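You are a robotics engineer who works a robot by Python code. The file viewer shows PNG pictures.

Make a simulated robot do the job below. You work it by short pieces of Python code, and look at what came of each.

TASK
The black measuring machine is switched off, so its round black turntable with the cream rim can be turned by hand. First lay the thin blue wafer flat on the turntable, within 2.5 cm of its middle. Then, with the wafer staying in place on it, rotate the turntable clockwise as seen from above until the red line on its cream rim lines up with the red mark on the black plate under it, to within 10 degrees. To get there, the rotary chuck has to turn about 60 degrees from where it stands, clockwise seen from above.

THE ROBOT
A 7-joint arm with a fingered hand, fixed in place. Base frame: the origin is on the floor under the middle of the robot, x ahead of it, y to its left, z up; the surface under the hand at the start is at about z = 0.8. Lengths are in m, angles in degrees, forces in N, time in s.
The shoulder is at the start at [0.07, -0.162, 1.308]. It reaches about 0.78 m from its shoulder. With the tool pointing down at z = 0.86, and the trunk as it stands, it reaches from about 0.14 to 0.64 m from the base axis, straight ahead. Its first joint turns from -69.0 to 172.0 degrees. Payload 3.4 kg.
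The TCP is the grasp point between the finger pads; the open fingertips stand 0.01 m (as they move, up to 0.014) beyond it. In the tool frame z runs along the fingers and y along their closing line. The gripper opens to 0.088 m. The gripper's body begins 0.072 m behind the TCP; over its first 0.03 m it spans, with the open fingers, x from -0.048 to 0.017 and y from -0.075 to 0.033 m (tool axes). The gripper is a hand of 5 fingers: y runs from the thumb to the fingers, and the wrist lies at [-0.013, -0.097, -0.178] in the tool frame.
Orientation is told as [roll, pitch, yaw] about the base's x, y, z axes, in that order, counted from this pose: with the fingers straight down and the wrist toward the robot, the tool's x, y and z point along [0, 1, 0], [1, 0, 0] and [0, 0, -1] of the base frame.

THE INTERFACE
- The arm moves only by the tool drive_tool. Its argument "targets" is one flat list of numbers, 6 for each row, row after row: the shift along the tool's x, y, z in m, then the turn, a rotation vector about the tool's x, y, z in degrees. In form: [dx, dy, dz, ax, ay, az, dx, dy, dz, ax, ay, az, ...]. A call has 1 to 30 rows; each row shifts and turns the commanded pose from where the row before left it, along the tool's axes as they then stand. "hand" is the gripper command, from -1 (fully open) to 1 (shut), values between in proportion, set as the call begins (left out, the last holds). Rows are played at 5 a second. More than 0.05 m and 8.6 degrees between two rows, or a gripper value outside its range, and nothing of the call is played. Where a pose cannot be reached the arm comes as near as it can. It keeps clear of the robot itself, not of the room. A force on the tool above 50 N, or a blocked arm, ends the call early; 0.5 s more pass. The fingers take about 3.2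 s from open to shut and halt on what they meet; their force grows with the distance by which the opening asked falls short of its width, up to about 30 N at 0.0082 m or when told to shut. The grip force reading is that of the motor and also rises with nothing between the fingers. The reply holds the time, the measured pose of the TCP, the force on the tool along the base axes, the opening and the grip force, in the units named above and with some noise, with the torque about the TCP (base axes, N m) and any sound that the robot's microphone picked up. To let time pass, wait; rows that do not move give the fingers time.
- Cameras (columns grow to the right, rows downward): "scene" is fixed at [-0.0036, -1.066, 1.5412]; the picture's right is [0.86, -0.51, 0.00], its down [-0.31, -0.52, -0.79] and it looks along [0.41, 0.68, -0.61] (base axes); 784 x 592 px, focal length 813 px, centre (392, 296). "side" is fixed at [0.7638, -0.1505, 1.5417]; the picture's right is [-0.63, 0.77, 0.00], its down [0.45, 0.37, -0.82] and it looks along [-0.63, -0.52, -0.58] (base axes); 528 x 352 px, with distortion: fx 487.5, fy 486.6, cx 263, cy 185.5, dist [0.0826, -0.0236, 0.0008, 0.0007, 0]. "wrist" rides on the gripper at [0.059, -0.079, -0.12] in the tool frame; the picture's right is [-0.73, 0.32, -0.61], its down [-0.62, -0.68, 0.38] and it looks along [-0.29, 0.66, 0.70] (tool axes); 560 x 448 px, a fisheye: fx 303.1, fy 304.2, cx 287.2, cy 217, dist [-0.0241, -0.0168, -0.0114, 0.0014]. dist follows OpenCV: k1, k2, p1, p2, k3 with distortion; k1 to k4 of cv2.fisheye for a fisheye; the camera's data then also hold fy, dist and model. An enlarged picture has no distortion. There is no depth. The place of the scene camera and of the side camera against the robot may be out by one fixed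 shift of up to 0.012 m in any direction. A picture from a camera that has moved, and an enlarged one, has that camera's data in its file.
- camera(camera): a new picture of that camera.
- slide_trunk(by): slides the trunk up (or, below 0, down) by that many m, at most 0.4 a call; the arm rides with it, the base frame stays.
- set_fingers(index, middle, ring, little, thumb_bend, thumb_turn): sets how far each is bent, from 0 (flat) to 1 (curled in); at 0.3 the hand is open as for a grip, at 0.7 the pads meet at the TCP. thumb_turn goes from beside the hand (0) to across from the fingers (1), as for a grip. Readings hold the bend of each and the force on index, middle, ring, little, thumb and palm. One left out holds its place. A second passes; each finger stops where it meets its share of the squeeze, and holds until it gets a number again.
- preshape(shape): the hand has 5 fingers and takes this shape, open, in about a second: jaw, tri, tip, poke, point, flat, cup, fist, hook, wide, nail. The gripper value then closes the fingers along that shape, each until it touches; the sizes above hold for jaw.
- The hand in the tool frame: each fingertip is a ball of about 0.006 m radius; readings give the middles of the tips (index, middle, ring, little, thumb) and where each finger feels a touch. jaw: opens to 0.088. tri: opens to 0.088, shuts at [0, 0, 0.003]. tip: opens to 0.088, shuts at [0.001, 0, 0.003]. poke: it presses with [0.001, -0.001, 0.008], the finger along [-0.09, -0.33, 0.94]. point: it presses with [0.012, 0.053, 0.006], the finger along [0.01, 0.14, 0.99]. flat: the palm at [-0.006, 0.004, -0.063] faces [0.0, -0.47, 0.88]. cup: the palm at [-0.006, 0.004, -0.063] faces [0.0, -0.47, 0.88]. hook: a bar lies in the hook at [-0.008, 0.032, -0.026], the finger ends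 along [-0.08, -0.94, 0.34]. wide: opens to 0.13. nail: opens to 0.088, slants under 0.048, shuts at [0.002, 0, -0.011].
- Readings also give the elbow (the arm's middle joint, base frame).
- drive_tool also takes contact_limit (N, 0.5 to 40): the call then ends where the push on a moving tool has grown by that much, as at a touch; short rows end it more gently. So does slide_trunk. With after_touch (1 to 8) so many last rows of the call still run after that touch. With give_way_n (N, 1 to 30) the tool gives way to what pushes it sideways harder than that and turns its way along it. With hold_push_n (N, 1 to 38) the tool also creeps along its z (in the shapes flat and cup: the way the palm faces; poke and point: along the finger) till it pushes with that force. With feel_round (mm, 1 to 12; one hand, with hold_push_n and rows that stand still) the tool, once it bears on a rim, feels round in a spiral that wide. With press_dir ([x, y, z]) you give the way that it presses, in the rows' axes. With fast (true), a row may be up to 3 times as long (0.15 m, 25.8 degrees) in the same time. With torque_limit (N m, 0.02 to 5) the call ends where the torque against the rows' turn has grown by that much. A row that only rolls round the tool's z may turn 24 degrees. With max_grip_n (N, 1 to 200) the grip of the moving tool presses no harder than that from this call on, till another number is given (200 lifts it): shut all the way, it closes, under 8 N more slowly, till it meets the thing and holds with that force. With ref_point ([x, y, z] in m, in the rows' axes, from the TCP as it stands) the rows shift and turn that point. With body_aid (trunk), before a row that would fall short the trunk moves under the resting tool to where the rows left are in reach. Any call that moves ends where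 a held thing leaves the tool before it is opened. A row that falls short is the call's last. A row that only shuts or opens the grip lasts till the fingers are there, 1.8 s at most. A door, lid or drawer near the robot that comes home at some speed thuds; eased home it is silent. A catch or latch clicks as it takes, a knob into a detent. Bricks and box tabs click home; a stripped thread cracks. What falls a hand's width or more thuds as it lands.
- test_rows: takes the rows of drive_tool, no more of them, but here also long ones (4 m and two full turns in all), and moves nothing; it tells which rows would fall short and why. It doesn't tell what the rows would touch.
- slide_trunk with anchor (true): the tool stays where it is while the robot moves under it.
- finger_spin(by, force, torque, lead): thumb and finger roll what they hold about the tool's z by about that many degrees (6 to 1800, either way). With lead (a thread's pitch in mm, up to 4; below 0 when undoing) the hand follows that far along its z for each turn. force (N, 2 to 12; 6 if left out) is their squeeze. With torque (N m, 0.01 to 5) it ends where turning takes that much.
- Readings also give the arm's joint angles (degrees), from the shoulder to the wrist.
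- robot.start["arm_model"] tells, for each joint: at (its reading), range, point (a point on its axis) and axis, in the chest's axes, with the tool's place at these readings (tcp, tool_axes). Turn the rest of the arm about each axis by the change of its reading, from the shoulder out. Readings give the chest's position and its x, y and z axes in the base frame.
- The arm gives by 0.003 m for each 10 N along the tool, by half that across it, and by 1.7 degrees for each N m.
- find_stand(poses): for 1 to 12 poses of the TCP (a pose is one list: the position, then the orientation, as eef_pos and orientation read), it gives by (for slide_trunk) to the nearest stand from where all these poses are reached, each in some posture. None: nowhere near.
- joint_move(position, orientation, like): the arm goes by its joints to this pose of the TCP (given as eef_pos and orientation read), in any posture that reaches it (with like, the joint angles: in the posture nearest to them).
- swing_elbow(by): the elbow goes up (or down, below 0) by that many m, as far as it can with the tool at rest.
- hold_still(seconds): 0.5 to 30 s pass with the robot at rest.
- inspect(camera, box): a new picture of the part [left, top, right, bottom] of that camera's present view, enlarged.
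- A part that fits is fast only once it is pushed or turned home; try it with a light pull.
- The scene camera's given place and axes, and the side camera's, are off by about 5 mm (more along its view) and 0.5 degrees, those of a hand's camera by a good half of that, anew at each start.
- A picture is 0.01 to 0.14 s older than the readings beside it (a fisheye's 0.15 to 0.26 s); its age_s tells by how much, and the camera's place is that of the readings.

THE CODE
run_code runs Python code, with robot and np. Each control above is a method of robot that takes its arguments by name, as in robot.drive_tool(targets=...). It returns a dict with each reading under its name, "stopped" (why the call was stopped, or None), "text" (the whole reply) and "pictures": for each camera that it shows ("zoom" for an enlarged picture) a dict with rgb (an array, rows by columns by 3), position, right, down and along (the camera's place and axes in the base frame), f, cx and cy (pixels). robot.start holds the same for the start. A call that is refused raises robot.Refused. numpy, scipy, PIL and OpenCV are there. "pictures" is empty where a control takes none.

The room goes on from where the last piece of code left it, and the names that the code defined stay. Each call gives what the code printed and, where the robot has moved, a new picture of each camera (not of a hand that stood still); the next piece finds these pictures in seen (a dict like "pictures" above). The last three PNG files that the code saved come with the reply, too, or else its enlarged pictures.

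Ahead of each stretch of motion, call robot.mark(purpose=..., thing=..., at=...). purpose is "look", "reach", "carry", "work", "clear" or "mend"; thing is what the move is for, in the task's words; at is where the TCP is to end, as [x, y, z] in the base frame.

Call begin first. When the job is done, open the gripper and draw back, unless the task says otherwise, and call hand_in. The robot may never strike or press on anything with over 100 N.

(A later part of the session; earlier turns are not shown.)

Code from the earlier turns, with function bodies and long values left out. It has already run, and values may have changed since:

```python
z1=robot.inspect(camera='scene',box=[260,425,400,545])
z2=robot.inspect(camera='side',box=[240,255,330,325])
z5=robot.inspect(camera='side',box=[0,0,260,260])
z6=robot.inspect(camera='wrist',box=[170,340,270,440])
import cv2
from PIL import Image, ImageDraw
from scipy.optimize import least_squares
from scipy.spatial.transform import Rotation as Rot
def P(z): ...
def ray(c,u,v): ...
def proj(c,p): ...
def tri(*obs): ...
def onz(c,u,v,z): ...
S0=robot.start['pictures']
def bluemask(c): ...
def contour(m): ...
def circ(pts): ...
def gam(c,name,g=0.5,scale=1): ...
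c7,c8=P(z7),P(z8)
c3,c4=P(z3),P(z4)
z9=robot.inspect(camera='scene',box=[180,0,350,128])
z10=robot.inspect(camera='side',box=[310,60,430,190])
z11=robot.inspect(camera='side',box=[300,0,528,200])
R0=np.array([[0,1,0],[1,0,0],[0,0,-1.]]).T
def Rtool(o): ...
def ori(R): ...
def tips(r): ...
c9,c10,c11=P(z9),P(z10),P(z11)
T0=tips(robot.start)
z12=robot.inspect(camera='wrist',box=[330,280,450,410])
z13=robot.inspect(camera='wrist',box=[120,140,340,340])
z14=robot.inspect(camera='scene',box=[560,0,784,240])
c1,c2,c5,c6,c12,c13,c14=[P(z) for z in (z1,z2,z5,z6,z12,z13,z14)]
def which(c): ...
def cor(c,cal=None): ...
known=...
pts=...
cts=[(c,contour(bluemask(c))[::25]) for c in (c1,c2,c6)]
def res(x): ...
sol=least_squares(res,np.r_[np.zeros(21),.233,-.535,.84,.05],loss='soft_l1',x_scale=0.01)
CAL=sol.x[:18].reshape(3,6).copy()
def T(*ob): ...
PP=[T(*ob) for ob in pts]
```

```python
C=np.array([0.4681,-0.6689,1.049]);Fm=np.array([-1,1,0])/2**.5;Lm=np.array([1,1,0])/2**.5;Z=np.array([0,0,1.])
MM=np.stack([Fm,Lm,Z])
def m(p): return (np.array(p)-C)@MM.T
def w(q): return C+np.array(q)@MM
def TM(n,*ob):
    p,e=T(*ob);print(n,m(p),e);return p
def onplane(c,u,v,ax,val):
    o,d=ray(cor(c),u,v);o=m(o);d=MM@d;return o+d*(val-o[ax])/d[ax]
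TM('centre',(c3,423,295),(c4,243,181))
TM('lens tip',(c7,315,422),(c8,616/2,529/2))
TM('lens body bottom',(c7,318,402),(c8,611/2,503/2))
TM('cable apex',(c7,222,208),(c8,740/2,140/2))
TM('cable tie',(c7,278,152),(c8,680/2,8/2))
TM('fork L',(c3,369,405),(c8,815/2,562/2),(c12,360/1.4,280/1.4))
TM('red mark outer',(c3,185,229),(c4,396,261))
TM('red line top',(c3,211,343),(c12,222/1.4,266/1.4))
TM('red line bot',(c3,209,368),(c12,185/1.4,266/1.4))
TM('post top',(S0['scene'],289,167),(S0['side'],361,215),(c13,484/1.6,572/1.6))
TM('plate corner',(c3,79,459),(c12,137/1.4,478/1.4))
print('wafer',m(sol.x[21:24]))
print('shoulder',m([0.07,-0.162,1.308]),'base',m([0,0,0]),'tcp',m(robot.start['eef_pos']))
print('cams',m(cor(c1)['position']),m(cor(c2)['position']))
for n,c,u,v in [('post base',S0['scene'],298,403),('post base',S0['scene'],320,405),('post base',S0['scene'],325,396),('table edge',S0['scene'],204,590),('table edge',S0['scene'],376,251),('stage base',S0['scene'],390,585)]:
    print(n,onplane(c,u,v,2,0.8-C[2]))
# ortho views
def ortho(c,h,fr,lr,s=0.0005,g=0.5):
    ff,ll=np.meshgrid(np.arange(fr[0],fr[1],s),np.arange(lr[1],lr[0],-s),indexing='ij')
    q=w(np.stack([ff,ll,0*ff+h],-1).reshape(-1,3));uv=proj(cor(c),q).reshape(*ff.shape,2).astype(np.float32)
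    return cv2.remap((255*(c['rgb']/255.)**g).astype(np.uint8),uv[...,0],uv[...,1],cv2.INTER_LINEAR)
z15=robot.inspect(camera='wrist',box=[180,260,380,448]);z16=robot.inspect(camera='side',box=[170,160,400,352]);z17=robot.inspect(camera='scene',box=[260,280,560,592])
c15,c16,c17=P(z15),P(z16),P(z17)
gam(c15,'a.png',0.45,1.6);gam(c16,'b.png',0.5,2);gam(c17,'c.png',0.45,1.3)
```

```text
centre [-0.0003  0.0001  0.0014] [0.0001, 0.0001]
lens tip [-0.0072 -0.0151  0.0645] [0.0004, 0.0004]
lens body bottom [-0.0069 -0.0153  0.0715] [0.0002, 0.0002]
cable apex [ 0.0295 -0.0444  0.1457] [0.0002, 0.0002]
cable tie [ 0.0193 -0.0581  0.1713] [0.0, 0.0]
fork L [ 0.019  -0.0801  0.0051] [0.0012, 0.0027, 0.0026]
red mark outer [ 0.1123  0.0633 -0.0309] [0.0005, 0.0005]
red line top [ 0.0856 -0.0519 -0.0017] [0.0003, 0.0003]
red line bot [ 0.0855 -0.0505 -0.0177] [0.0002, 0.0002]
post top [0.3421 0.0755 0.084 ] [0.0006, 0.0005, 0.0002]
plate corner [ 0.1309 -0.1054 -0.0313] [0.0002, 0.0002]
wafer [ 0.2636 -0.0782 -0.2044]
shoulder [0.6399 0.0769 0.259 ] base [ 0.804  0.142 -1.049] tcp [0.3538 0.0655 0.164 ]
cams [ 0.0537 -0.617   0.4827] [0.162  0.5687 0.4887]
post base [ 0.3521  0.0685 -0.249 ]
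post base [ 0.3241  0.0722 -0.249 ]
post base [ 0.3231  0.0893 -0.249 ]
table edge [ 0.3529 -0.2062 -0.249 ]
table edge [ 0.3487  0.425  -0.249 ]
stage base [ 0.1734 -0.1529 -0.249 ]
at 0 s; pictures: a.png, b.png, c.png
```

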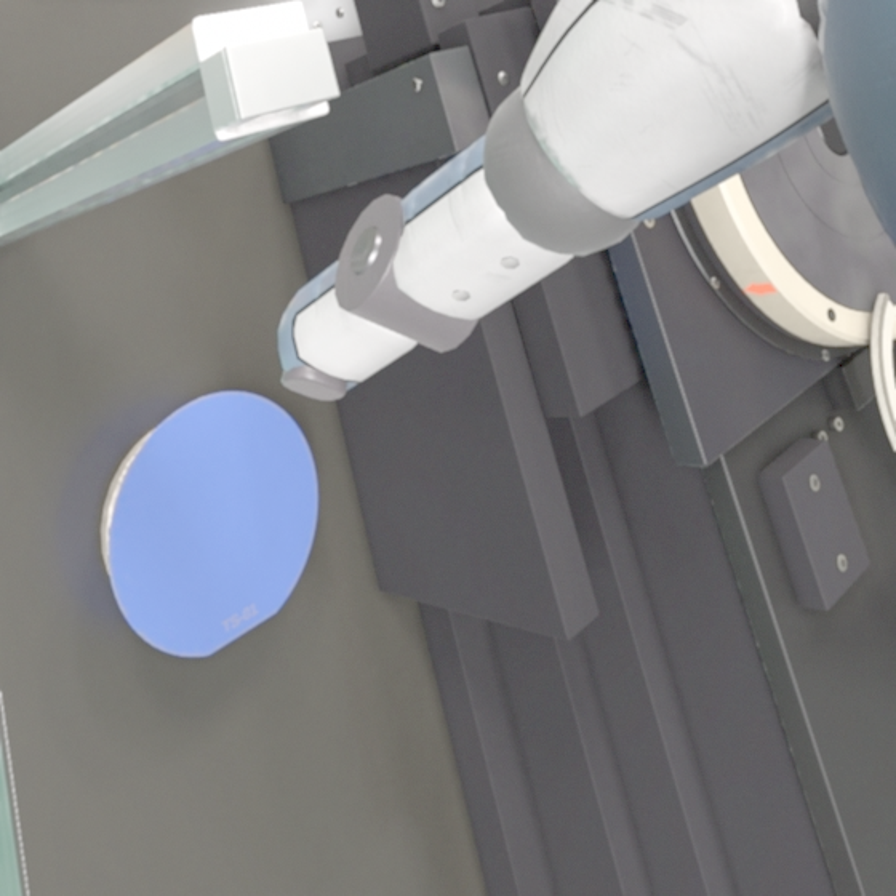

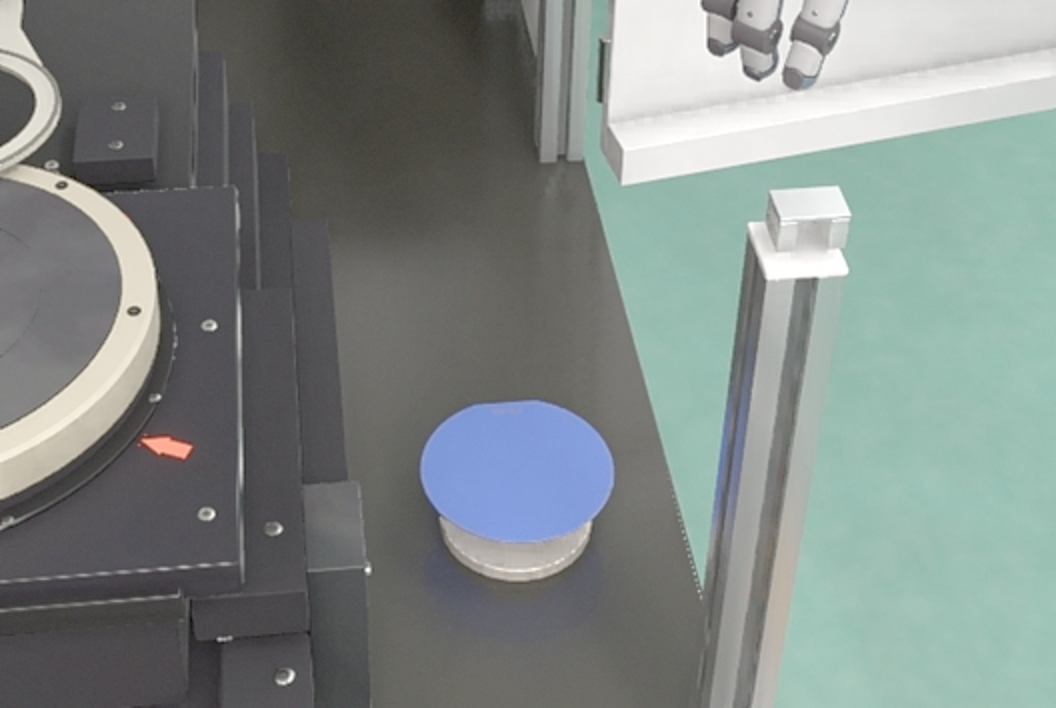

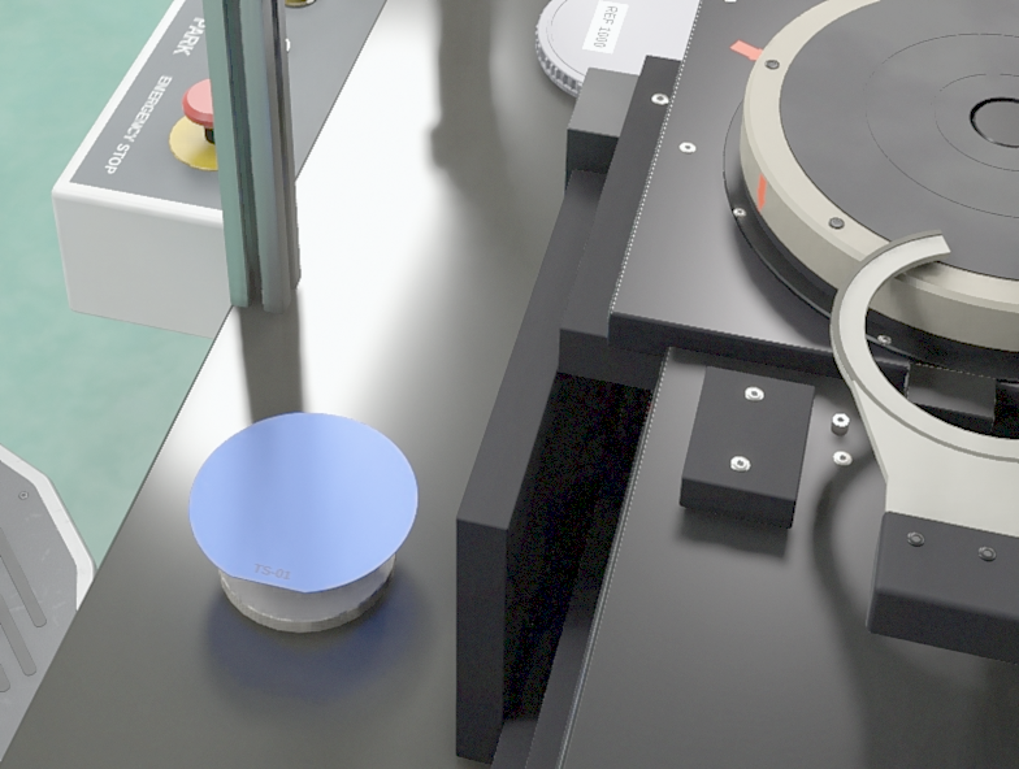

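```python
for b in (0.018,0.022,0.026):
    print(b,'bot',onplane(c8,637/2,467/2,1,-0.0153+b),onplane(c7,279,335,1,-0.0153-b),'top',onplane(c8,615/2,368/2,1,-0.0153+b),onplane(c7,288,258,1,-0.0153-b))
print('lens radius',onplane(c7,274,397,1,-0.0153),onplane(c7,362,408,1,-0.0153))
print('tube radius',onplane(c7,303,215,1,-0.0153),onplane(c7,420,228,1,-0.0153))
print('ring',onplane(c14,528/1.3,370/1.3,1,-0.0153),onplane(c14,786/1.3,395/1.3,1,-0.0153))
for b in (0.04,0.05,0.06):
    print(b,'head',onplane(c5,146,113,1,-0.0153+b),onplane(c14,550/1.3,280/1.3,1,-0.0153-b))
TM('wall top corner',(c17,457/1.3,519/1.3),(c15,568/1.6,640/1.6),(c16,328/2,222/2))
TM('step corner',(c17,560/1.3,329/1.3),(c15,582/1.6,417/1.6),(c16,291/2,289/2))
TM('block corner',(c17,568/1.3,130/1.3),(c16,358/2,482/2))
print('hinge post base',onplane(c16,583/2,160/2,2,-0.249),onplane(c16,541/2,162/2,2,-0.249))
print('hinge post top',onplane(c11,228/2,266/2,0,0.352))
print('door top hinge',onplane(c11,270/2,320/2,0,0.375),'door bottom',onplane(c11,245/2,690/2,0,0.375))
hh=onplane(c11,270/2,320/2,0,0.375)[2]
print('door end',onplane(c11,926/2,240/2,2,hh))
print('stand base', onplane(c1,204,420,2,-0.241),onplane(c1,559,410,2,-0.241),onplane(c1,375,527,2,-0.241),onplane(c1,375,549,2,-0.249),onplane(c2,247,313,2,-0.249))
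print('flat',m(PP[0][0]),m(PP[1][0]))
# hand points in tool frame
def tool(p,r=robot.start): return (p-np.array(r['eef_pos']))@Rtool(r['orientation'])
for n,ob in [('idx pip',[(c9,765/1.4,355/1.4),(c10,522/2,508/2)]),('idx dip',[(c9,815/1.4,475/1.4),(c10,492/2,600/2)]),('th ip',[(c9,267/1.4,568/1.4),(c10,662/2,415/2)]),('th mcp',[(c9,298/1.4,365/1.4),(c10,672/2,325/2)]),('little mcp',[(c9,752/1.4,222/1.4),(c10,394/2,240/2)]),('little pip',[(c9,855/1.4,393/1.4),(c10,345/2,372/2)])]:
    p,e=T(*ob);print(n,tool(p),e)
```

```text
0.018 bot [0.0056 0.0027 0.0934] [ 0.0083 -0.0333  0.1032] top [0.0056 0.0027 0.119 ] [ 0.0101 -0.0333  0.1271]
0.022 bot [0.0067 0.0067 0.0962] [ 0.0086 -0.0373  0.1058] top [0.0067 0.0067 0.1217] [ 0.0104 -0.0373  0.1295]
0.026 bot [0.0078 0.0107 0.099 ] [ 0.0089 -0.0413  0.1084] top [0.0079 0.0107 0.1243] [ 0.0107 -0.0413  0.132 ]
lens radius [ 0.0047 -0.0153  0.0711] [-0.0189 -0.0153  0.0717]
tube radius [ 0.0072 -0.0153  0.1298] [-0.0224 -0.0153  0.1306]
ring [ 0.0222 -0.0153  0.2195] [-0.036  -0.0153  0.2203]
0.04 head [0.0221 0.0247 0.2621] [ 0.0234 -0.0553  0.258 ]
0.05 head [0.0247 0.0347 0.2663] [ 0.024  -0.0653  0.262 ]
0.06 head [0.0273 0.0447 0.2705] [ 0.0245 -0.0753  0.266 ]
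wall top corner [ 0.1739 -0.1572 -0.0973] [0.0001, 0.0007, 0.0007]
step corner [ 0.1538 -0.0779 -0.0722] [0.0002, 0.0006, 0.0005]
block corner [ 0.1775  0.0435 -0.0754] [0.0003, 0.0003]
hinge post base [ 0.3515 -0.3925 -0.249 ] [ 0.323  -0.3932 -0.249 ]
hinge post top [ 0.352  -0.3955  0.0856]
door top hinge [ 0.375  -0.375   0.0592] door bottom [ 0.375  -0.3731 -0.2112]
door end [ 0.8249 -0.4551  0.0592]
stand base [ 0.2991 -0.0964 -0.241 ] [ 0.2239 -0.0736 -0.241 ] [ 0.2536 -0.1136 -0.241 ] [ 0.254  -0.1135 -0.249 ] [ 0.2596 -0.0429 -0.249 ]
flat [ 0.2798 -0.1255 -0.2044] [ 0.2473 -0.1254 -0.2046]
idx pip [ 0.008   0.0388 -0.0301] [0.0002, 0.0002]
idx dip [ 0.0075  0.0456 -0.0101] [0.0, 0.0]
th ip [ 0.0023 -0.043  -0.0156] [0.0004, 0.0004]
th mcp [ 0.0044 -0.0342 -0.0434] [0.0002, 0.0002]
little mcp [-0.0415  0.0164 -0.0692] [0.0002, 0.0002]
little pip [-0.0422  0.0303 -0.0425] [0.0002, 0.0002]
at 0 s; pictures: none, as the robot has not moved
```

```python
def seg(a,b,r,n=6): 
    a,b=np.array(a),np.array(b);return [np.r_[a+(b-a)*t,r] for t in np.linspace(0,1,n)]
def handmodel(tp):
    S=[]
    mcp=[(0.011,0.021,-0.068),(-0.007,0.024,-0.068),(-0.025,0.021,-0.069),(-0.0415,0.0164,-0.069)]
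    for i in range(4):
        a=np.array(mcp[i]);b=np.array(tp[i]);mid=a+(b-a)*0.53+np.array([0,0.003,0])
        S+=seg(a,mid,0.008)+seg(mid,b,0.0065)
    S+=seg((0.005,-0.028,-0.08),(0.0044,-0.035,-0.044),0.012)+seg((0.0044,-0.035,-0.044),tp[4],0.007)
    for x0,x1 in zip(np.linspace(-0.038,0.007,5),np.linspace(-0.033,0.003,5)):
        S+=seg((x0,0.011,-0.072),(x1,-0.04,-0.101),0.0125,8)
    ax=np.array([0,.6,.8]);wr=np.array([-0.013,-0.097,-0.178]);e1=np.array([1.,0,0]);e2=np.cross(ax,e1)
    for s in (0.06,0.075):
        for a in np.linspace(0,2*np.pi,16,endpoint=False): S.append(np.r_[wr+ax*s+0.026*(e1*np.cos(a)+e2*np.sin(a)),0.01])
    S+=seg(wr,wr+ax*0.045,0.038,3)
    S+=seg((0.06,-0.083,-0.125),(0.066,-0.095,-0.138),0.018,2)
    return np.array(S)
HM0=handmodel(robot.start['fingertips'])
def overlay(c,S,p,R,name,sc=2,g=0.6):
    cc=cor(c);im=cv2.resize((255*(c['rgb']/255.)**g).astype(np.uint8),None,fx=sc,fy=sc)
    q=p+S[:,:3]@R.T;uv=proj(cc,q)*sc
    for (u,v),qq,r in zip(uv,q,S[:,3]):
        cv2.circle(im,(int(u),int(v)),int(sc*c['f']*r/((qq-cc['position'])@cc['along'])),(255,255,0),1)
    Image.fromarray(im).save(name)
p0=np.array(robot.start['eef_pos']);Rs=Rtool(robot.start['orientation'])
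overlay(c11,HM0,p0,Rs,'a.png');overlay(c9,HM0,p0,Rs,'b.png',1.3)
def dbox(q,lo,hi): 
    d=np.maximum(np.array(lo)-q,q-np.array(hi));return np.linalg.norm(np.maximum(d,0),axis=1)+np.minimum(d.max(1),0)
def dcyl(q,c,r,h0,h1):
    d=np.stack([np.hypot(q[:,0]-c[0],q[:,1]-c[1])-r,np.maximum(h0-q[:,2],q[:,2]-h1)],1);return np.linalg.norm(np.maximum(d,0),axis=1)+np.minimum(d.max(1),0)
cab=np.array(seg((0.01,-0.015,0.14),(0.027,-0.03,0.14),0.006)+seg((0.027,-0.03,0.14),(0.03,-0.046,0.148),0.006)+seg((0.03,-0.046,0.148),(0.019,-0.058,0.171),0.006)+seg((0.019,-0.058,0.171),(-0.005,-0.05,0.22),0.006))
def headclear(S,p,R):
    q=m(p+S[:,:3]@R.T);r=S[:,3];L=(-0.007,-0.0152)
    return {'lens':min((dcyl(q,L,0.012,0.0715,0.11)-r).min(),(dcyl(q,L,0.008,0.064,0.11)-r).min()),
     'bracket':(dbox(q,(-0.12,-0.041,0.099),(0.010,0.011,0.13))-r).min(),
     'tube':min((dcyl(q,L,0.015,0.13,0.22)-r).min(),(dcyl(q,L,0.031,0.215,0.26)-r).min()),
     'head':(dbox(q,(-0.15,-0.066,0.25),(0.027,0.036,0.45))-r).min(),
     'cable':(np.linalg.norm(q[:,None]-cab[None,:,:3],axis=2)-cab[:,3]-r[:,None]).min()}
tpw=np.array(robot.start['fingertips'])+np.array([[0,.006,-.003]]*4+[[0,-.006,-.003]])
HMw=handmodel(tpw)
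def Rya(yaw,al,pitch=0): return Rtool([al,pitch,yaw])
print(Rya(0,20)@np.array([1,0,0]))
G=[(f,l) for f in np.arange(-0.01,0.07,0.003) for l in np.arange(-0.03,0.06,0.003)];G.sort(key=lambda a:np.hypot(*a))
for al in (-45,-40,-35,-30,-20,0,15,25):
    out=[]
    for yaw in (-135,-110,-90,-45,-20,0,20,45,65):
        R=Rya(yaw,al)
        for f,l in G:
            d=headclear(HMw,w((f,l,0.007)),R)
            if min(d.values())>0.006: break
        out.append('%d:%.0f%s'%(yaw,1000*np.hypot(f,l),min(d,key=d.get)[0]))
    print(al,out)
```

```text
[0.     0.9397 0.342 ]
-45 ['-135:43l', '-110:32l', '-90:16b', '-45:1b', '-20:1b', '0:3b', '20:2b', '45:1b', '65:1b']
-40 ['-135:41l', '-110:40l', '-90:22b', '-45:9b', '-20:9b', '0:10b', '20:10b', '45:8b', '65:8b']
-35 ['-135:41l', '-110:42l', '-90:29b', '-45:18b', '-20:16b', '0:18b', '20:18b', '45:15b', '65:17c']
-30 ['-135:39l', '-110:41l', '-90:34l', '-45:24b', '-20:24b', '0:25b', '20:26b', '45:23b', '65:26b']
-20 ['-135:39l', '-110:38l', '-90:39l', '-45:39b', '-20:39b', '0:40b', '20:40b', '45:40c', '65:45c']
0 ['-135:32b', '-110:36l', '-90:37l', '-45:47l', '-20:51l', '0:57b', '20:62c', '45:72c', '65:89t']
15 ['-135:14l', '-110:19l', '-90:25l', '-45:44l', '-20:52l', '0:58l', '20:69l', '45:89c', '65:89t']
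25 ['-135:2l', '-110:8l', '-90:14l', '-45:24b', '-20:24l', '0:28b', '20:69l', '45:89t', '65:89b']
at 0 s; pictures: a.png, b.png
```

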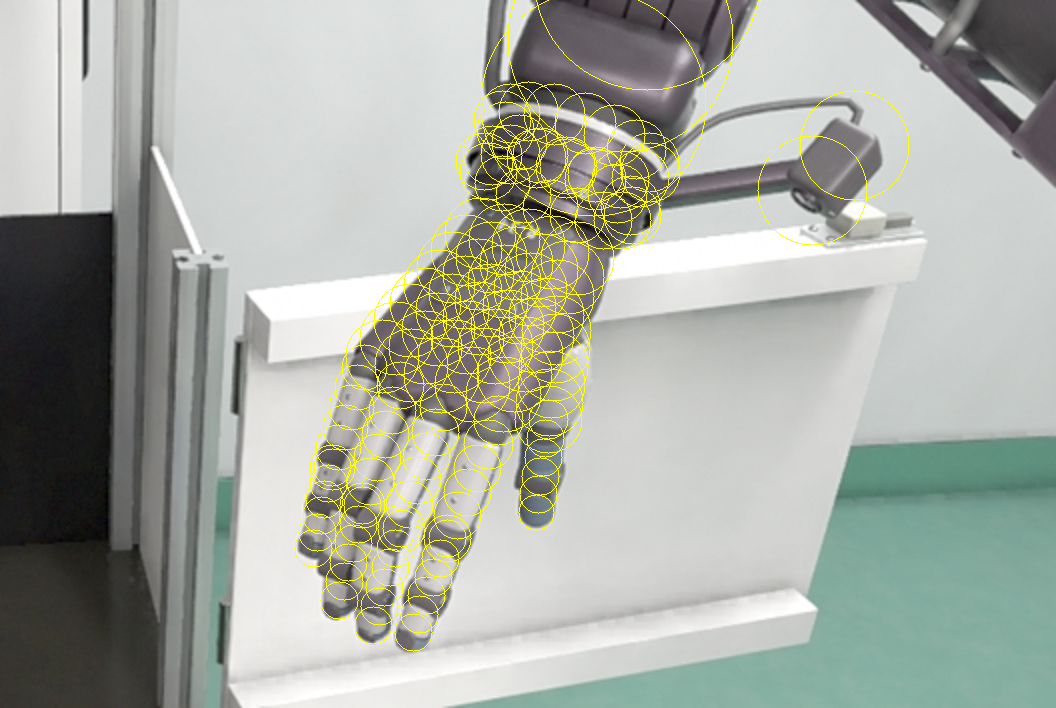

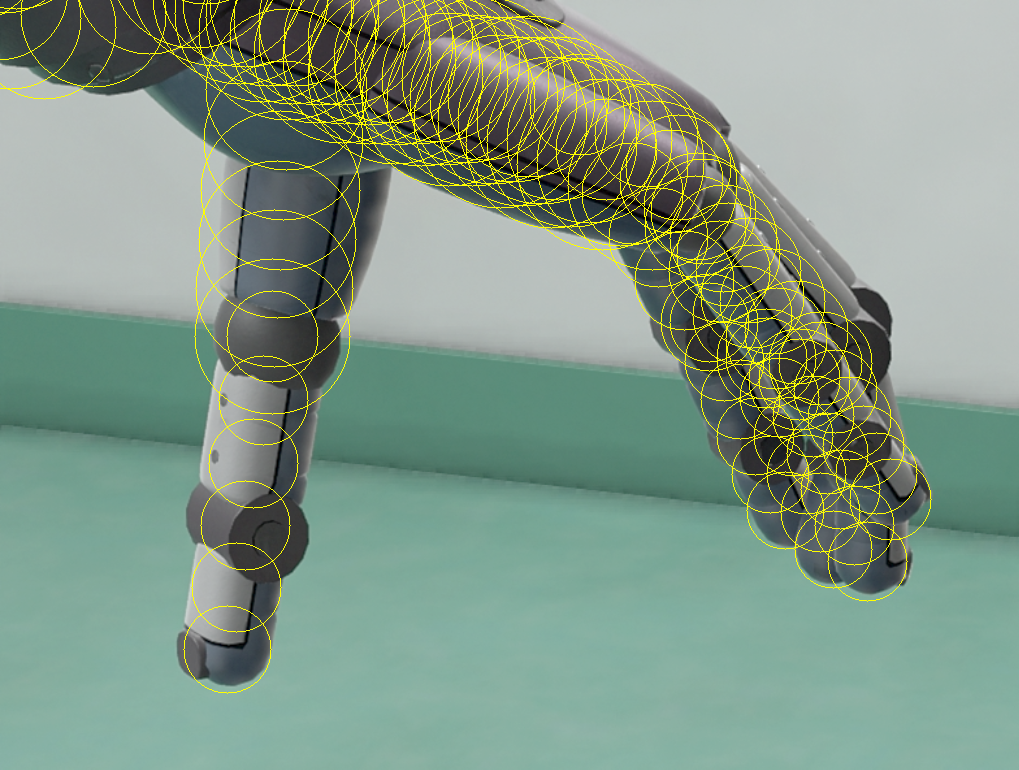

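```python
from scipy.interpolate import CubicSpline, PchipInterpolator
def rows_from(p,R,poses):
    out=[]
    for q,Q in poses:
        out+=list(R.T@(q-p))+list(Rot.from_matrix(R.T@Q).as_rotvec(degrees=True));p,R=q,Q
    return [float(a) for a in out]
def path(way,n,ease=True):
    W=np.array(way,float)
    d=np.r_[0,np.cumsum([max(np.linalg.norm(b[:3]-a[:3]),np.linalg.norm(b[3:]-a[3:])*0.003,1e-6) for a,b in zip(W[:-1],W[1:])])]
    sp=PchipInterpolator(d,W);t=np.linspace(0,1,n+1)[1:]
    if ease: t=0.3*t+0.7*(3*t**2-2*t**3)
    return [(x[:3],Rtool(x[3:])) for x in sp(t*d[-1])]
WC=sol.x[21:24].copy()
st=np.r_[p0,robot.start['orientation']]
way=[st,np.r_[w((0.285,-0.07,0.09)),10,0,-40],np.r_[WC+[0.008,0,0.14],19,0,-72],np.r_[WC+[0.008,0,0.035],20,0,-75]]
ps=path(way,22)
r=robot.test_rows(targets=rows_from(p0,Rs,ps));print(r['text'])
more=[(WC+[0.008,0,0],Rtool([20,0,-75])),(w((0.25,-0.07,0.02)),Rtool([20,0,-80])),(w((0.13,-0.03,0.03)),Rtool([20,0,-110])),(w((0.005,0,0.008)),Rtool([23,0,-120]))]
r=robot.test_rows(targets=rows_from(p0,Rs,ps+more));print(r['text'])
AM=robot.start['arm_model']
def fk(q,chest=np.array(robot.start['chest position'])):
    R=np.eye(3);t=np.zeros(3);pts=[]
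    for i in range(7):
        a=np.array(AM['axis'][i]);p=np.array(AM['point'][i]);pts.append(R@p+t+chest)
        Q=Rot.from_rotvec(a/np.linalg.norm(a)*np.radians(q[i]-AM['at'][i])).as_matrix()
        t=t+R@(p-Q@p);R=R@Q
    return R@np.array(AM['tcp'])+t+chest,R@np.array(AM['tool_axes']).T,np.array(pts)
def ik(p,R,q0):
    rg=np.array(AM['range'])
    def f(q):
        a,B,_=fk(q);return np.r_[(a-p)*1000,Rot.from_matrix(B.T@R).as_rotvec(degrees=True)*3,(q-q0)*0.02]
    s=least_squares(f,np.clip(q0,rg[:,0]+.1,rg[:,1]-.1),bounds=(rg[:,0],rg[:,1]));return s.x,np.linalg.norm(s.fun[:6])
def roomclear(S,p,R,arm=None):
    q=m(p+S[:,:3]@R.T);r=S[:,3]
    if arm is not None:
        A=np.array(seg(arm[3],arm[5],0.055,10)+seg(arm[1],arm[3],0.06,8));q=np.r_[q,m(A[:,:3])];r=np.r_[r,A[:,3]]
    B={'post':((0.321,0.062,-0.25),(0.354,0.097,0.086)),'wall':((0,-0.158,-0.25),(0.175,0.09,-0.096)),'step':((0,-0.079,-0.25),(0.155,0.12,-0.07)),'block':((0,0.04,-0.25),(0.18,0.1,-0.074)),'plate':((-.15,-0.106,-0.25),(0.132,0.13,-0.03)),'door':((0.32,-0.5,-0.25),(0.85,-0.375,0.09)),'fork':((-0.06,-0.3,-0.01),(0.055,-0.078,0.012))}
    return {k:round(float((dbox(q,*b)-r).min()),3) for k,b in B.items()}
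q=np.array(robot.start['joint angles'])
for p,R in ps+more:
    q,e=ik(p,R,q);arm=fk(q)[2]
    print(m(p),q.round(0),round(e,1),sorted(roomclear(HMw,p,R,arm).items(),key=lambda a:a[1])[:2])
```

```text
every row is in reach
fingertips at the last pose, as now bent (base frame): [[0.253, -0.582, 0.879], [0.24, -0.586, 0.874], [0.227, -0.59, 0.872], [0.209, -0.593, 0.882], [0.222, -0.488, 0.878]]
would fall short: row 25, 26 (row 25: joint 2, 5 at its end (1 is at the shoulder); short by 0.069 m and 16.0 degrees; another posture of the arm reaches the last pose; with body_aid the robot looks for a place from which the rows are in reach)
fingertips at the last pose, as now bent (base frame): [[0.445, -0.709, 1.057], [0.434, -0.703, 1.05], [0.422, -0.696, 1.048], [0.407, -0.685, 1.057], [0.491, -0.621, 1.056]]
[0.3498 0.0562 0.1627] [ 67. 132. -60. 138. 101. -50.  14.] 0.0 [('post', 0.072), ('door', 0.242)]
[0.3439 0.0432 0.1603] [ 67. 133. -62. 136. 101. -50.  14.] 0.0 [('post', 0.071), ('plate', 0.241)]
[0.3366 0.0271 0.1565] [ 68. 135. -65. 134. 101. -49.  13.] 0.0 [('post', 0.07), ('plate', 0.232)]
[0.328  0.0089 0.151 ] [ 68. 136. -68. 132. 101. -48.  14.] 0.0 [('post', 0.072), ('plate', 0.222)]
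[ 0.3187 -0.0104  0.1435] [ 69. 137. -71. 129. 100. -46.  14.] 0.0 [('post', 0.081), ('plate', 0.209)]
[ 0.3092 -0.0293  0.1339] [ 69. 137. -75. 127.  98. -44.  16.] 0.0 [('post', 0.096), ('plate', 0.195)]
[ 0.3    -0.0464  0.1222] [ 69. 137. -78. 124.  96. -42.  20.] 0.0 [('post', 0.113), ('plate', 0.18)]
[ 0.2921 -0.0601  0.1087] [ 69. 137. -81. 122.  92. -40.  25.] 0.0 [('post', 0.129), ('plate', 0.165)]
[ 0.2861 -0.0688  0.0937] [ 69. 136. -85. 122.  87. -37.  34.] 0.0 [('post', 0.131), ('plate', 0.149)]
[ 0.2813 -0.0726  0.076 ] [ 71. 135. -89. 122.  78. -37.  45.] 0.0 [('post', 0.128), ('plate', 0.133)]
[ 0.2756 -0.0743  0.053 ] [ 77. 134. -95. 122.  67. -38.  58.] 0.0 [('plate', 0.113), ('post', 0.123)]
[ 0.2696 -0.0745  0.0263] [  84.  132. -103.  122.   56.  -41.   70.] 0.0 [('plate', 0.093), ('post', 0.102)]
[ 0.2641 -0.0739 -0.002 ] [  91.  131. -111.  121.   46.  -43.   80.] 0.0 [('plate', 0.078), ('post', 0.083)]
[ 0.2601 -0.0731 -0.0301] [  98.  130. -119.  119.   38.  -45.   87.] 0.0 [('step', 0.063), ('wall', 0.066)]
[ 0.2581 -0.0726 -0.056 ] [ 104.  130. -127.  117.   32.  -46.   92.] 0.0 [('wall', 0.045), ('step', 0.05)]
[ 0.258  -0.0725 -0.079 ] [ 109.  130. -133.  115.   28.  -45.   94.] 0.0 [('wall', 0.032), ('step', 0.048)]
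[ 0.258  -0.0725 -0.1002] [ 113.  131. -138.  112.   24.  -44.   96.] 0.0 [('wall', 0.026), ('step', 0.049)]
[ 0.258  -0.0725 -0.1195] [ 117.  132. -142.  109.   21.  -43.   97.] 0.0 [('wall', 0.027), ('step', 0.049)]
[ 0.258  -0.0725 -0.1364] [ 120.  132. -146.  107.   19.  -41.   97.] 0.0 [('wall', 0.027), ('step', 0.049)]
[ 0.258  -0.0725 -0.1506] [ 126.  136. -147.  104.   19.  -42.   91.] 0.0 [('wall', 0.027), ('step', 0.05)]
[ 0.258  -0.0725 -0.1617] [ 130.  140. -147.  102.   19.  -42.   85.] 0.0 [('wall', 0.027), ('step', 0.05)]
[ 0.258  -0.0725 -0.1694] [ 133.  142. -147.  101.   20.  -42.   81.] 0.0 [('wall', 0.027), ('step', 0.05)]
[ 0.258  -0.0725 -0.2044] [ 140.  147. -147.   94.   23.  -39.   69.] 5.3 [('wall', 0.027), ('step', 0.05)]
[ 0.25 -0.07  0.02] [ 129.  138. -116.  125.   39.  -77.   75.] 0.0 [('plate', 0.082), ('post', 0.085)]
[ 0.13 -0.03  0.03] [ 102.   96. -114.  100.   45.  -81.  128.] 0.1 [('fork', 0.046), ('plate', 0.048)]
[ 0.005 -0.     0.008] [  87.   67. -110.   50.   59.  -66.  126.] 0.0 [('fork', 0.009), ('plate', 0.025)]
at 0 s; pictures: scene, wrist, side
```

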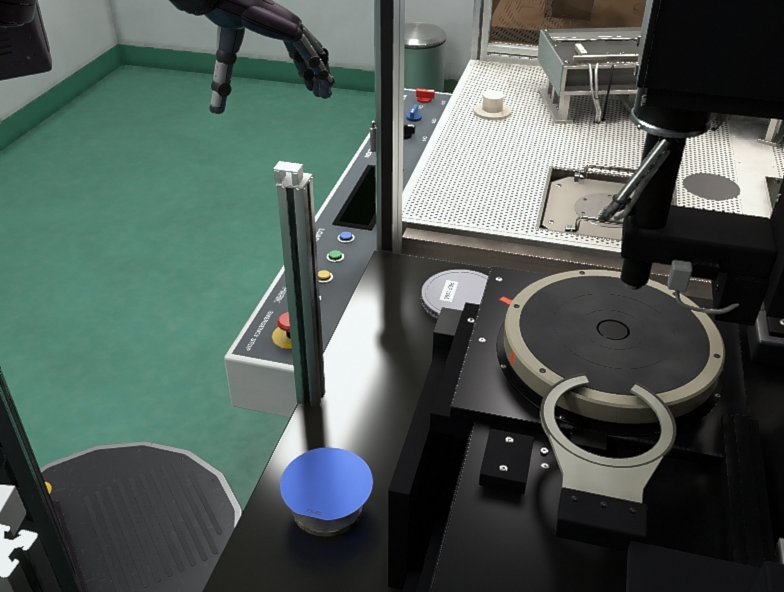

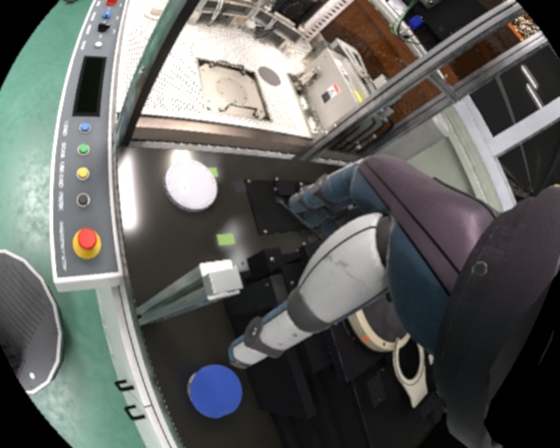

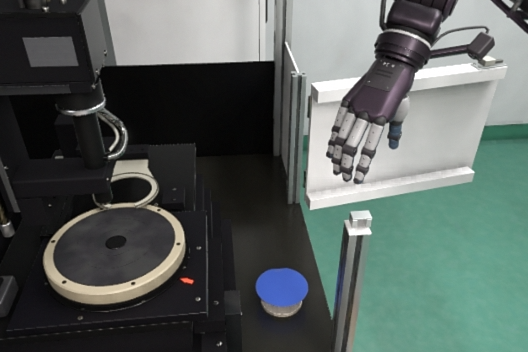

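```python
def route(yp,yq,al=20,alq=22,mid=None):
    return [(w((0.285,-0.07,0.09)),Rtool([al/2,0,yp/2])),(WC+[0.008,0,0.14],Rtool([al,0,yp])),(WC+[0.008,0,0],Rtool([al,0,yp])),(w((0.25,-0.07,0.0)),Rtool([al,0,yp])),(w((0.13,-0.03,0.03)),Rtool([al,0,mid if mid is not None else (yp+yq)/2])),(w((0.06,0,0.02)),Rtool([al,0,yq])),(w((0.005,0,0.008)),Rtool([alq,0,yq]))]
for yp in (-30,-45,-60,-75):
    for yq in (-100,-120):
        r=robot.test_rows(targets=rows_from(p0,Rs,route(yp,yq)));print(yp,yq,r['text'].split('\n')[0][:200])
print(r.keys())
for yp,yq in ((0,0),(20,20),(-20,-20),(-45,-45)):
    r=robot.test_rows(targets=rows_from(p0,Rs,route(yp,yq,-40,-40)));print(yp,yq,r['text'].split('\n')[0][:200])
```

```text
-30 -100 every row is in reach
-30 -120 every row is in reach
-45 -100 every row is in reach
-45 -120 every row is in reach
-60 -100 every row is in reach
-60 -120 every row is in reach
-75 -100 would fall short: row 6 (row 6: joint 2, 5 at its end (1 is at the shoulder); short by 0.029 m and 5.0 degrees; another posture of the arm reaches the last pose; with body_aid the robot looks for a pl
-75 -120 would fall short: row 5, 6, 7 (row 5: joint 2, 5 at its end (1 is at the shoulder); short by 0.022 m and 4.0 degrees; another posture of the arm reaches the last pose; with body_aid the robot looks fo
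dict_keys(['stopped', 'text', 'would fall short', 'fingertips at the last pose, as now bent (base frame)', 'pictures'])
0 0 would fall short: row 3, 4 (row 3: joint 2, 3 at its end (1 is at the shoulder); short by 0.058 m and 0.0 degrees; another posture of the arm reaches the last pose; with body_aid the robot looks for a
20 20 would fall short: row 3 (row 3: joint 2, 3 at its end (1 is at the shoulder); short by 0.019 m and 0.0 degrees; another posture of the arm reaches the last pose; with body_aid the robot looks for a pl
-20 -20 every row is in reach
-45 -45 would fall short: row 2, 7 (row 2: joint 6 at its end (1 is at the shoulder); short by 0.005 m and 1.0 degrees; another posture of the arm reaches the last pose; with body_aid the robot looks for a pl
at 0 s; pictures: scene, wrist, side
```

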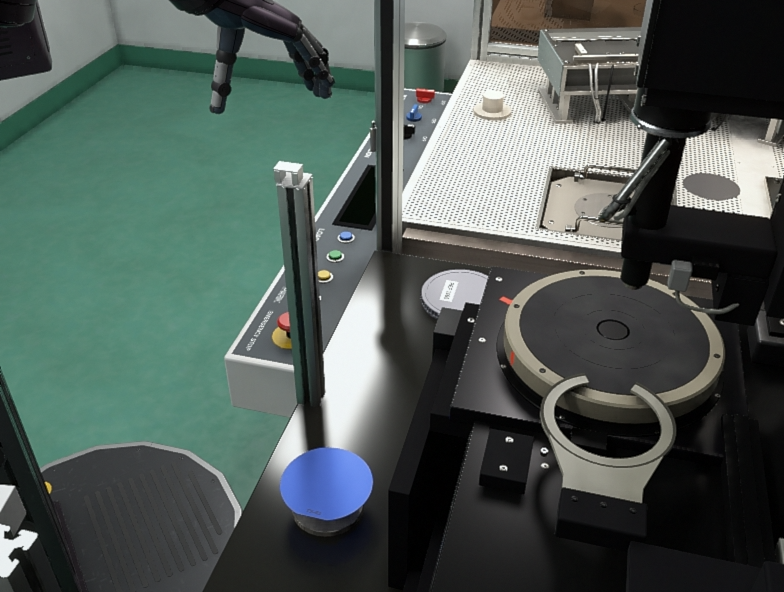

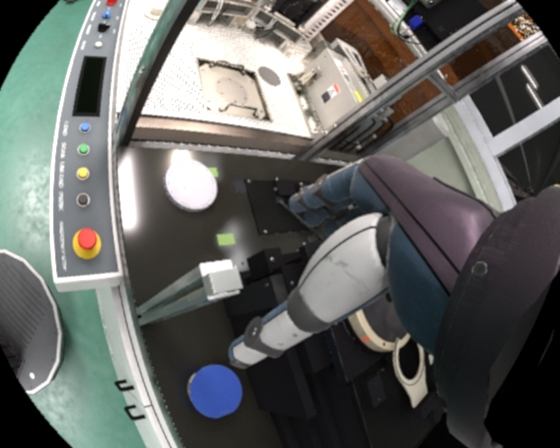

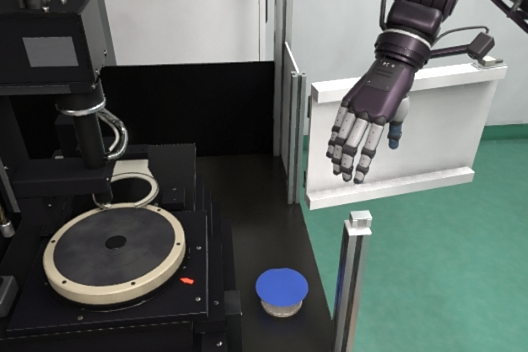

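```python
pre=WC+[0.006,0.004,0.04]
robot.mark(purpose='reach',thing='thin blue wafer',at=[float(a) for a in WC])
r=robot.preshape(shape='wide');print(r['text']);rW=r
def show(r):
    print(r['text']);print('m tcp',m(r['eef_pos']),'m elbow',m(r['elbow']))
way=[st,np.r_[w((0.29,-0.06,0.085)),9,0,-28],np.r_[pre+[-0.004,0.004,0.11],18,0,-52],np.r_[pre,20,0,-55]]
ps=path(way,18)
HMW=handmodel(r['fingertips'])
print(min(min(roomclear(HMW,p,R).values()) for p,R in ps))
rows=rows_from(p0,Rs,ps)
t=robot.test_rows(targets=rows+rows_from(*ps[-1],route(-55,-120)[2:]));print(t['text'])
if t['text'].startswith('every'):
    r=robot.drive_tool(targets=rows,hand=-0.8,max_grip_n=4);show(r);cmd=ps[-1]
```

```text
t: 0.9
eef_pos: [0.2641, -0.3721, 1.2129]
orientation: [0.1, -0.1, 0.0]
ft_force: [-0.1, 0.4, 0.1]
wrist_torque: [0.04, -0.01, -0.02]
opening: 0.1285
grasp_force: 0.1
shape: wide
bend: [0.13, 0.16, 0.14, 0.03, 0.0, 1.0]
finger forces: [0.0, 0.0, 0.1, 0.1, 0.0, 0.1]
fingertips: [[0.0047, 0.0704, -0.0116], [-0.0091, 0.0701, -0.0095], [-0.023, 0.0693, -0.0118], [-0.0381, 0.0631, -0.0286], [-0.0013, -0.07, -0.0125]]
joint angles: [66.0, 131.1, -58.3, 139.6, 100.5, -50.4, 15.8]
elbow: [-0.0943, -0.4111, 1.3957]
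trunk travel left (down, up): [-0.794, 0.146]
chest position: [-0.0024, -0.0026, 1.3075]
chest axes: [[1.0, 0.0, 0.0008], [0.0, 1.0, 0.0023], [-0.0008, -0.0023, 1.0]]
0.011
every row is in reach
fingertips at the last pose, as now bent (base frame): [[0.43, -0.726, 1.07], [0.42, -0.719, 1.063], [0.408, -0.711, 1.059], [0.394, -0.695, 1.07], [0.495, -0.601, 1.067]]
t: 5.6
eef_pos: [0.2337, -0.5323, 0.8839]
orientation: [19.9, 0.2, -54.8]
ft_force: [0.1, -0.5, 0.3]
wrist_torque: [-0.03, -0.02, 0.0]
opening: 0.1162
grasp_force: 0.0
shape: wide
bend: [0.19, 0.2, 0.18, 0.09, 0.0, 1.0]
finger forces: [0.0, 0.1, 0.1, 0.1, 0.0, 0.0]
fingertips: [[0.0049, 0.0637, -0.0067], [-0.0087, 0.0645, -0.0056], [-0.0227, 0.0654, -0.0087], [-0.0374, 0.0613, -0.0271], [0.0004, -0.065, -0.0077]]
joint angles: [125.1, 136.3, -145.8, 96.5, 44.7, -26.2, 51.6]
elbow: [-0.0915, -0.387, 1.1696]
joints allow a turn about the tool's z of: [60.0, 0.0]
trunk travel left (down, up): [-0.794, 0.146]
chest position: [-0.0026, -0.0029, 1.3079]
chest axes: [[1.0, 0.0, 0.0009], [0.0, 1.0, 0.0025], [-0.0009, -0.0025, 1.0]]
m tcp [ 0.2623 -0.0692 -0.1651] m elbow [ 0.595  -0.1964  0.1206]
at 6 s; pictures: scene, wrist, side
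```

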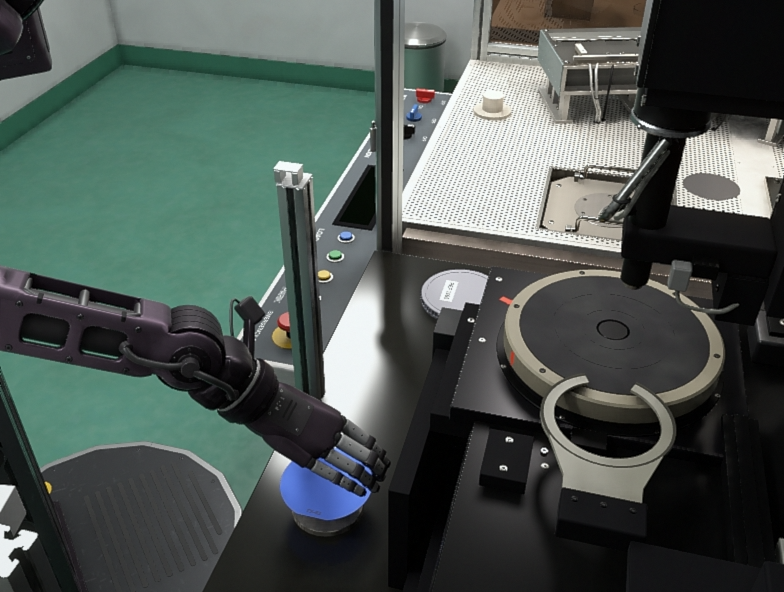

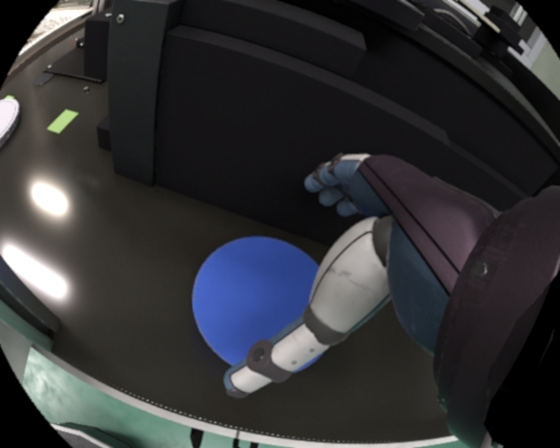

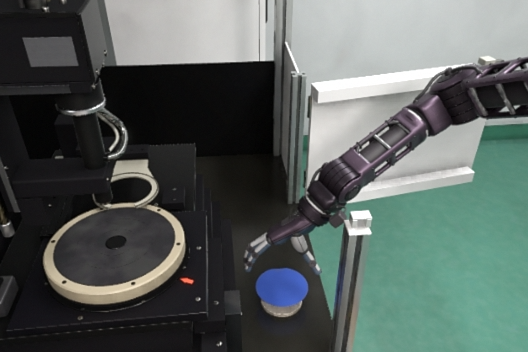

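```python
r1=r;S1=dict(seen)
d1=P(robot.inspect(camera='side',box=[235,225,335,320]))
d2=P(robot.inspect(camera='scene',box=[270,415,410,540]))
d3=P(robot.inspect(camera='wrist',box=[160,150,400,410]))
T1=tips(r1);print(T1);print(proj(cor(d1),T1)*3,proj(cor(d2),T1)*1.5,proj(cor(d3),T1)*1.6)
gam(d1,'a.png',0.55,3);gam(d2,'b.png',0.5,1.5);gam(d3,'c.png',0.6,1.6)
```

```text
[[ 0.2723 -0.583   0.8916]
 [ 0.2626 -0.5908  0.886 ]
 [ 0.2515 -0.5998  0.8841]
 [ 0.2328 -0.608   0.8964]
 [ 0.1944 -0.4805  0.8915]]
[[ 372.9298  518.1193]
 [ 375.9896  488.9692]
 [ 378.9015  436.71  ]
 [ 412.4364  302.4903]
 [1159.8579  537.8713]] [[905.1568 348.4855]
 [873.6613 437.5542]
 [836.7716 519.7727]
 [746.9286 556.7143]
 [117.3831  96.1445]] [[545.4401 112.5665]
 [583.3951 149.9025]
 [633.2597 179.2364]
 [732.6092 199.877 ]
 [313.7792 731.2202]]
at 6 s; pictures: a.png, b.png, c.png
```

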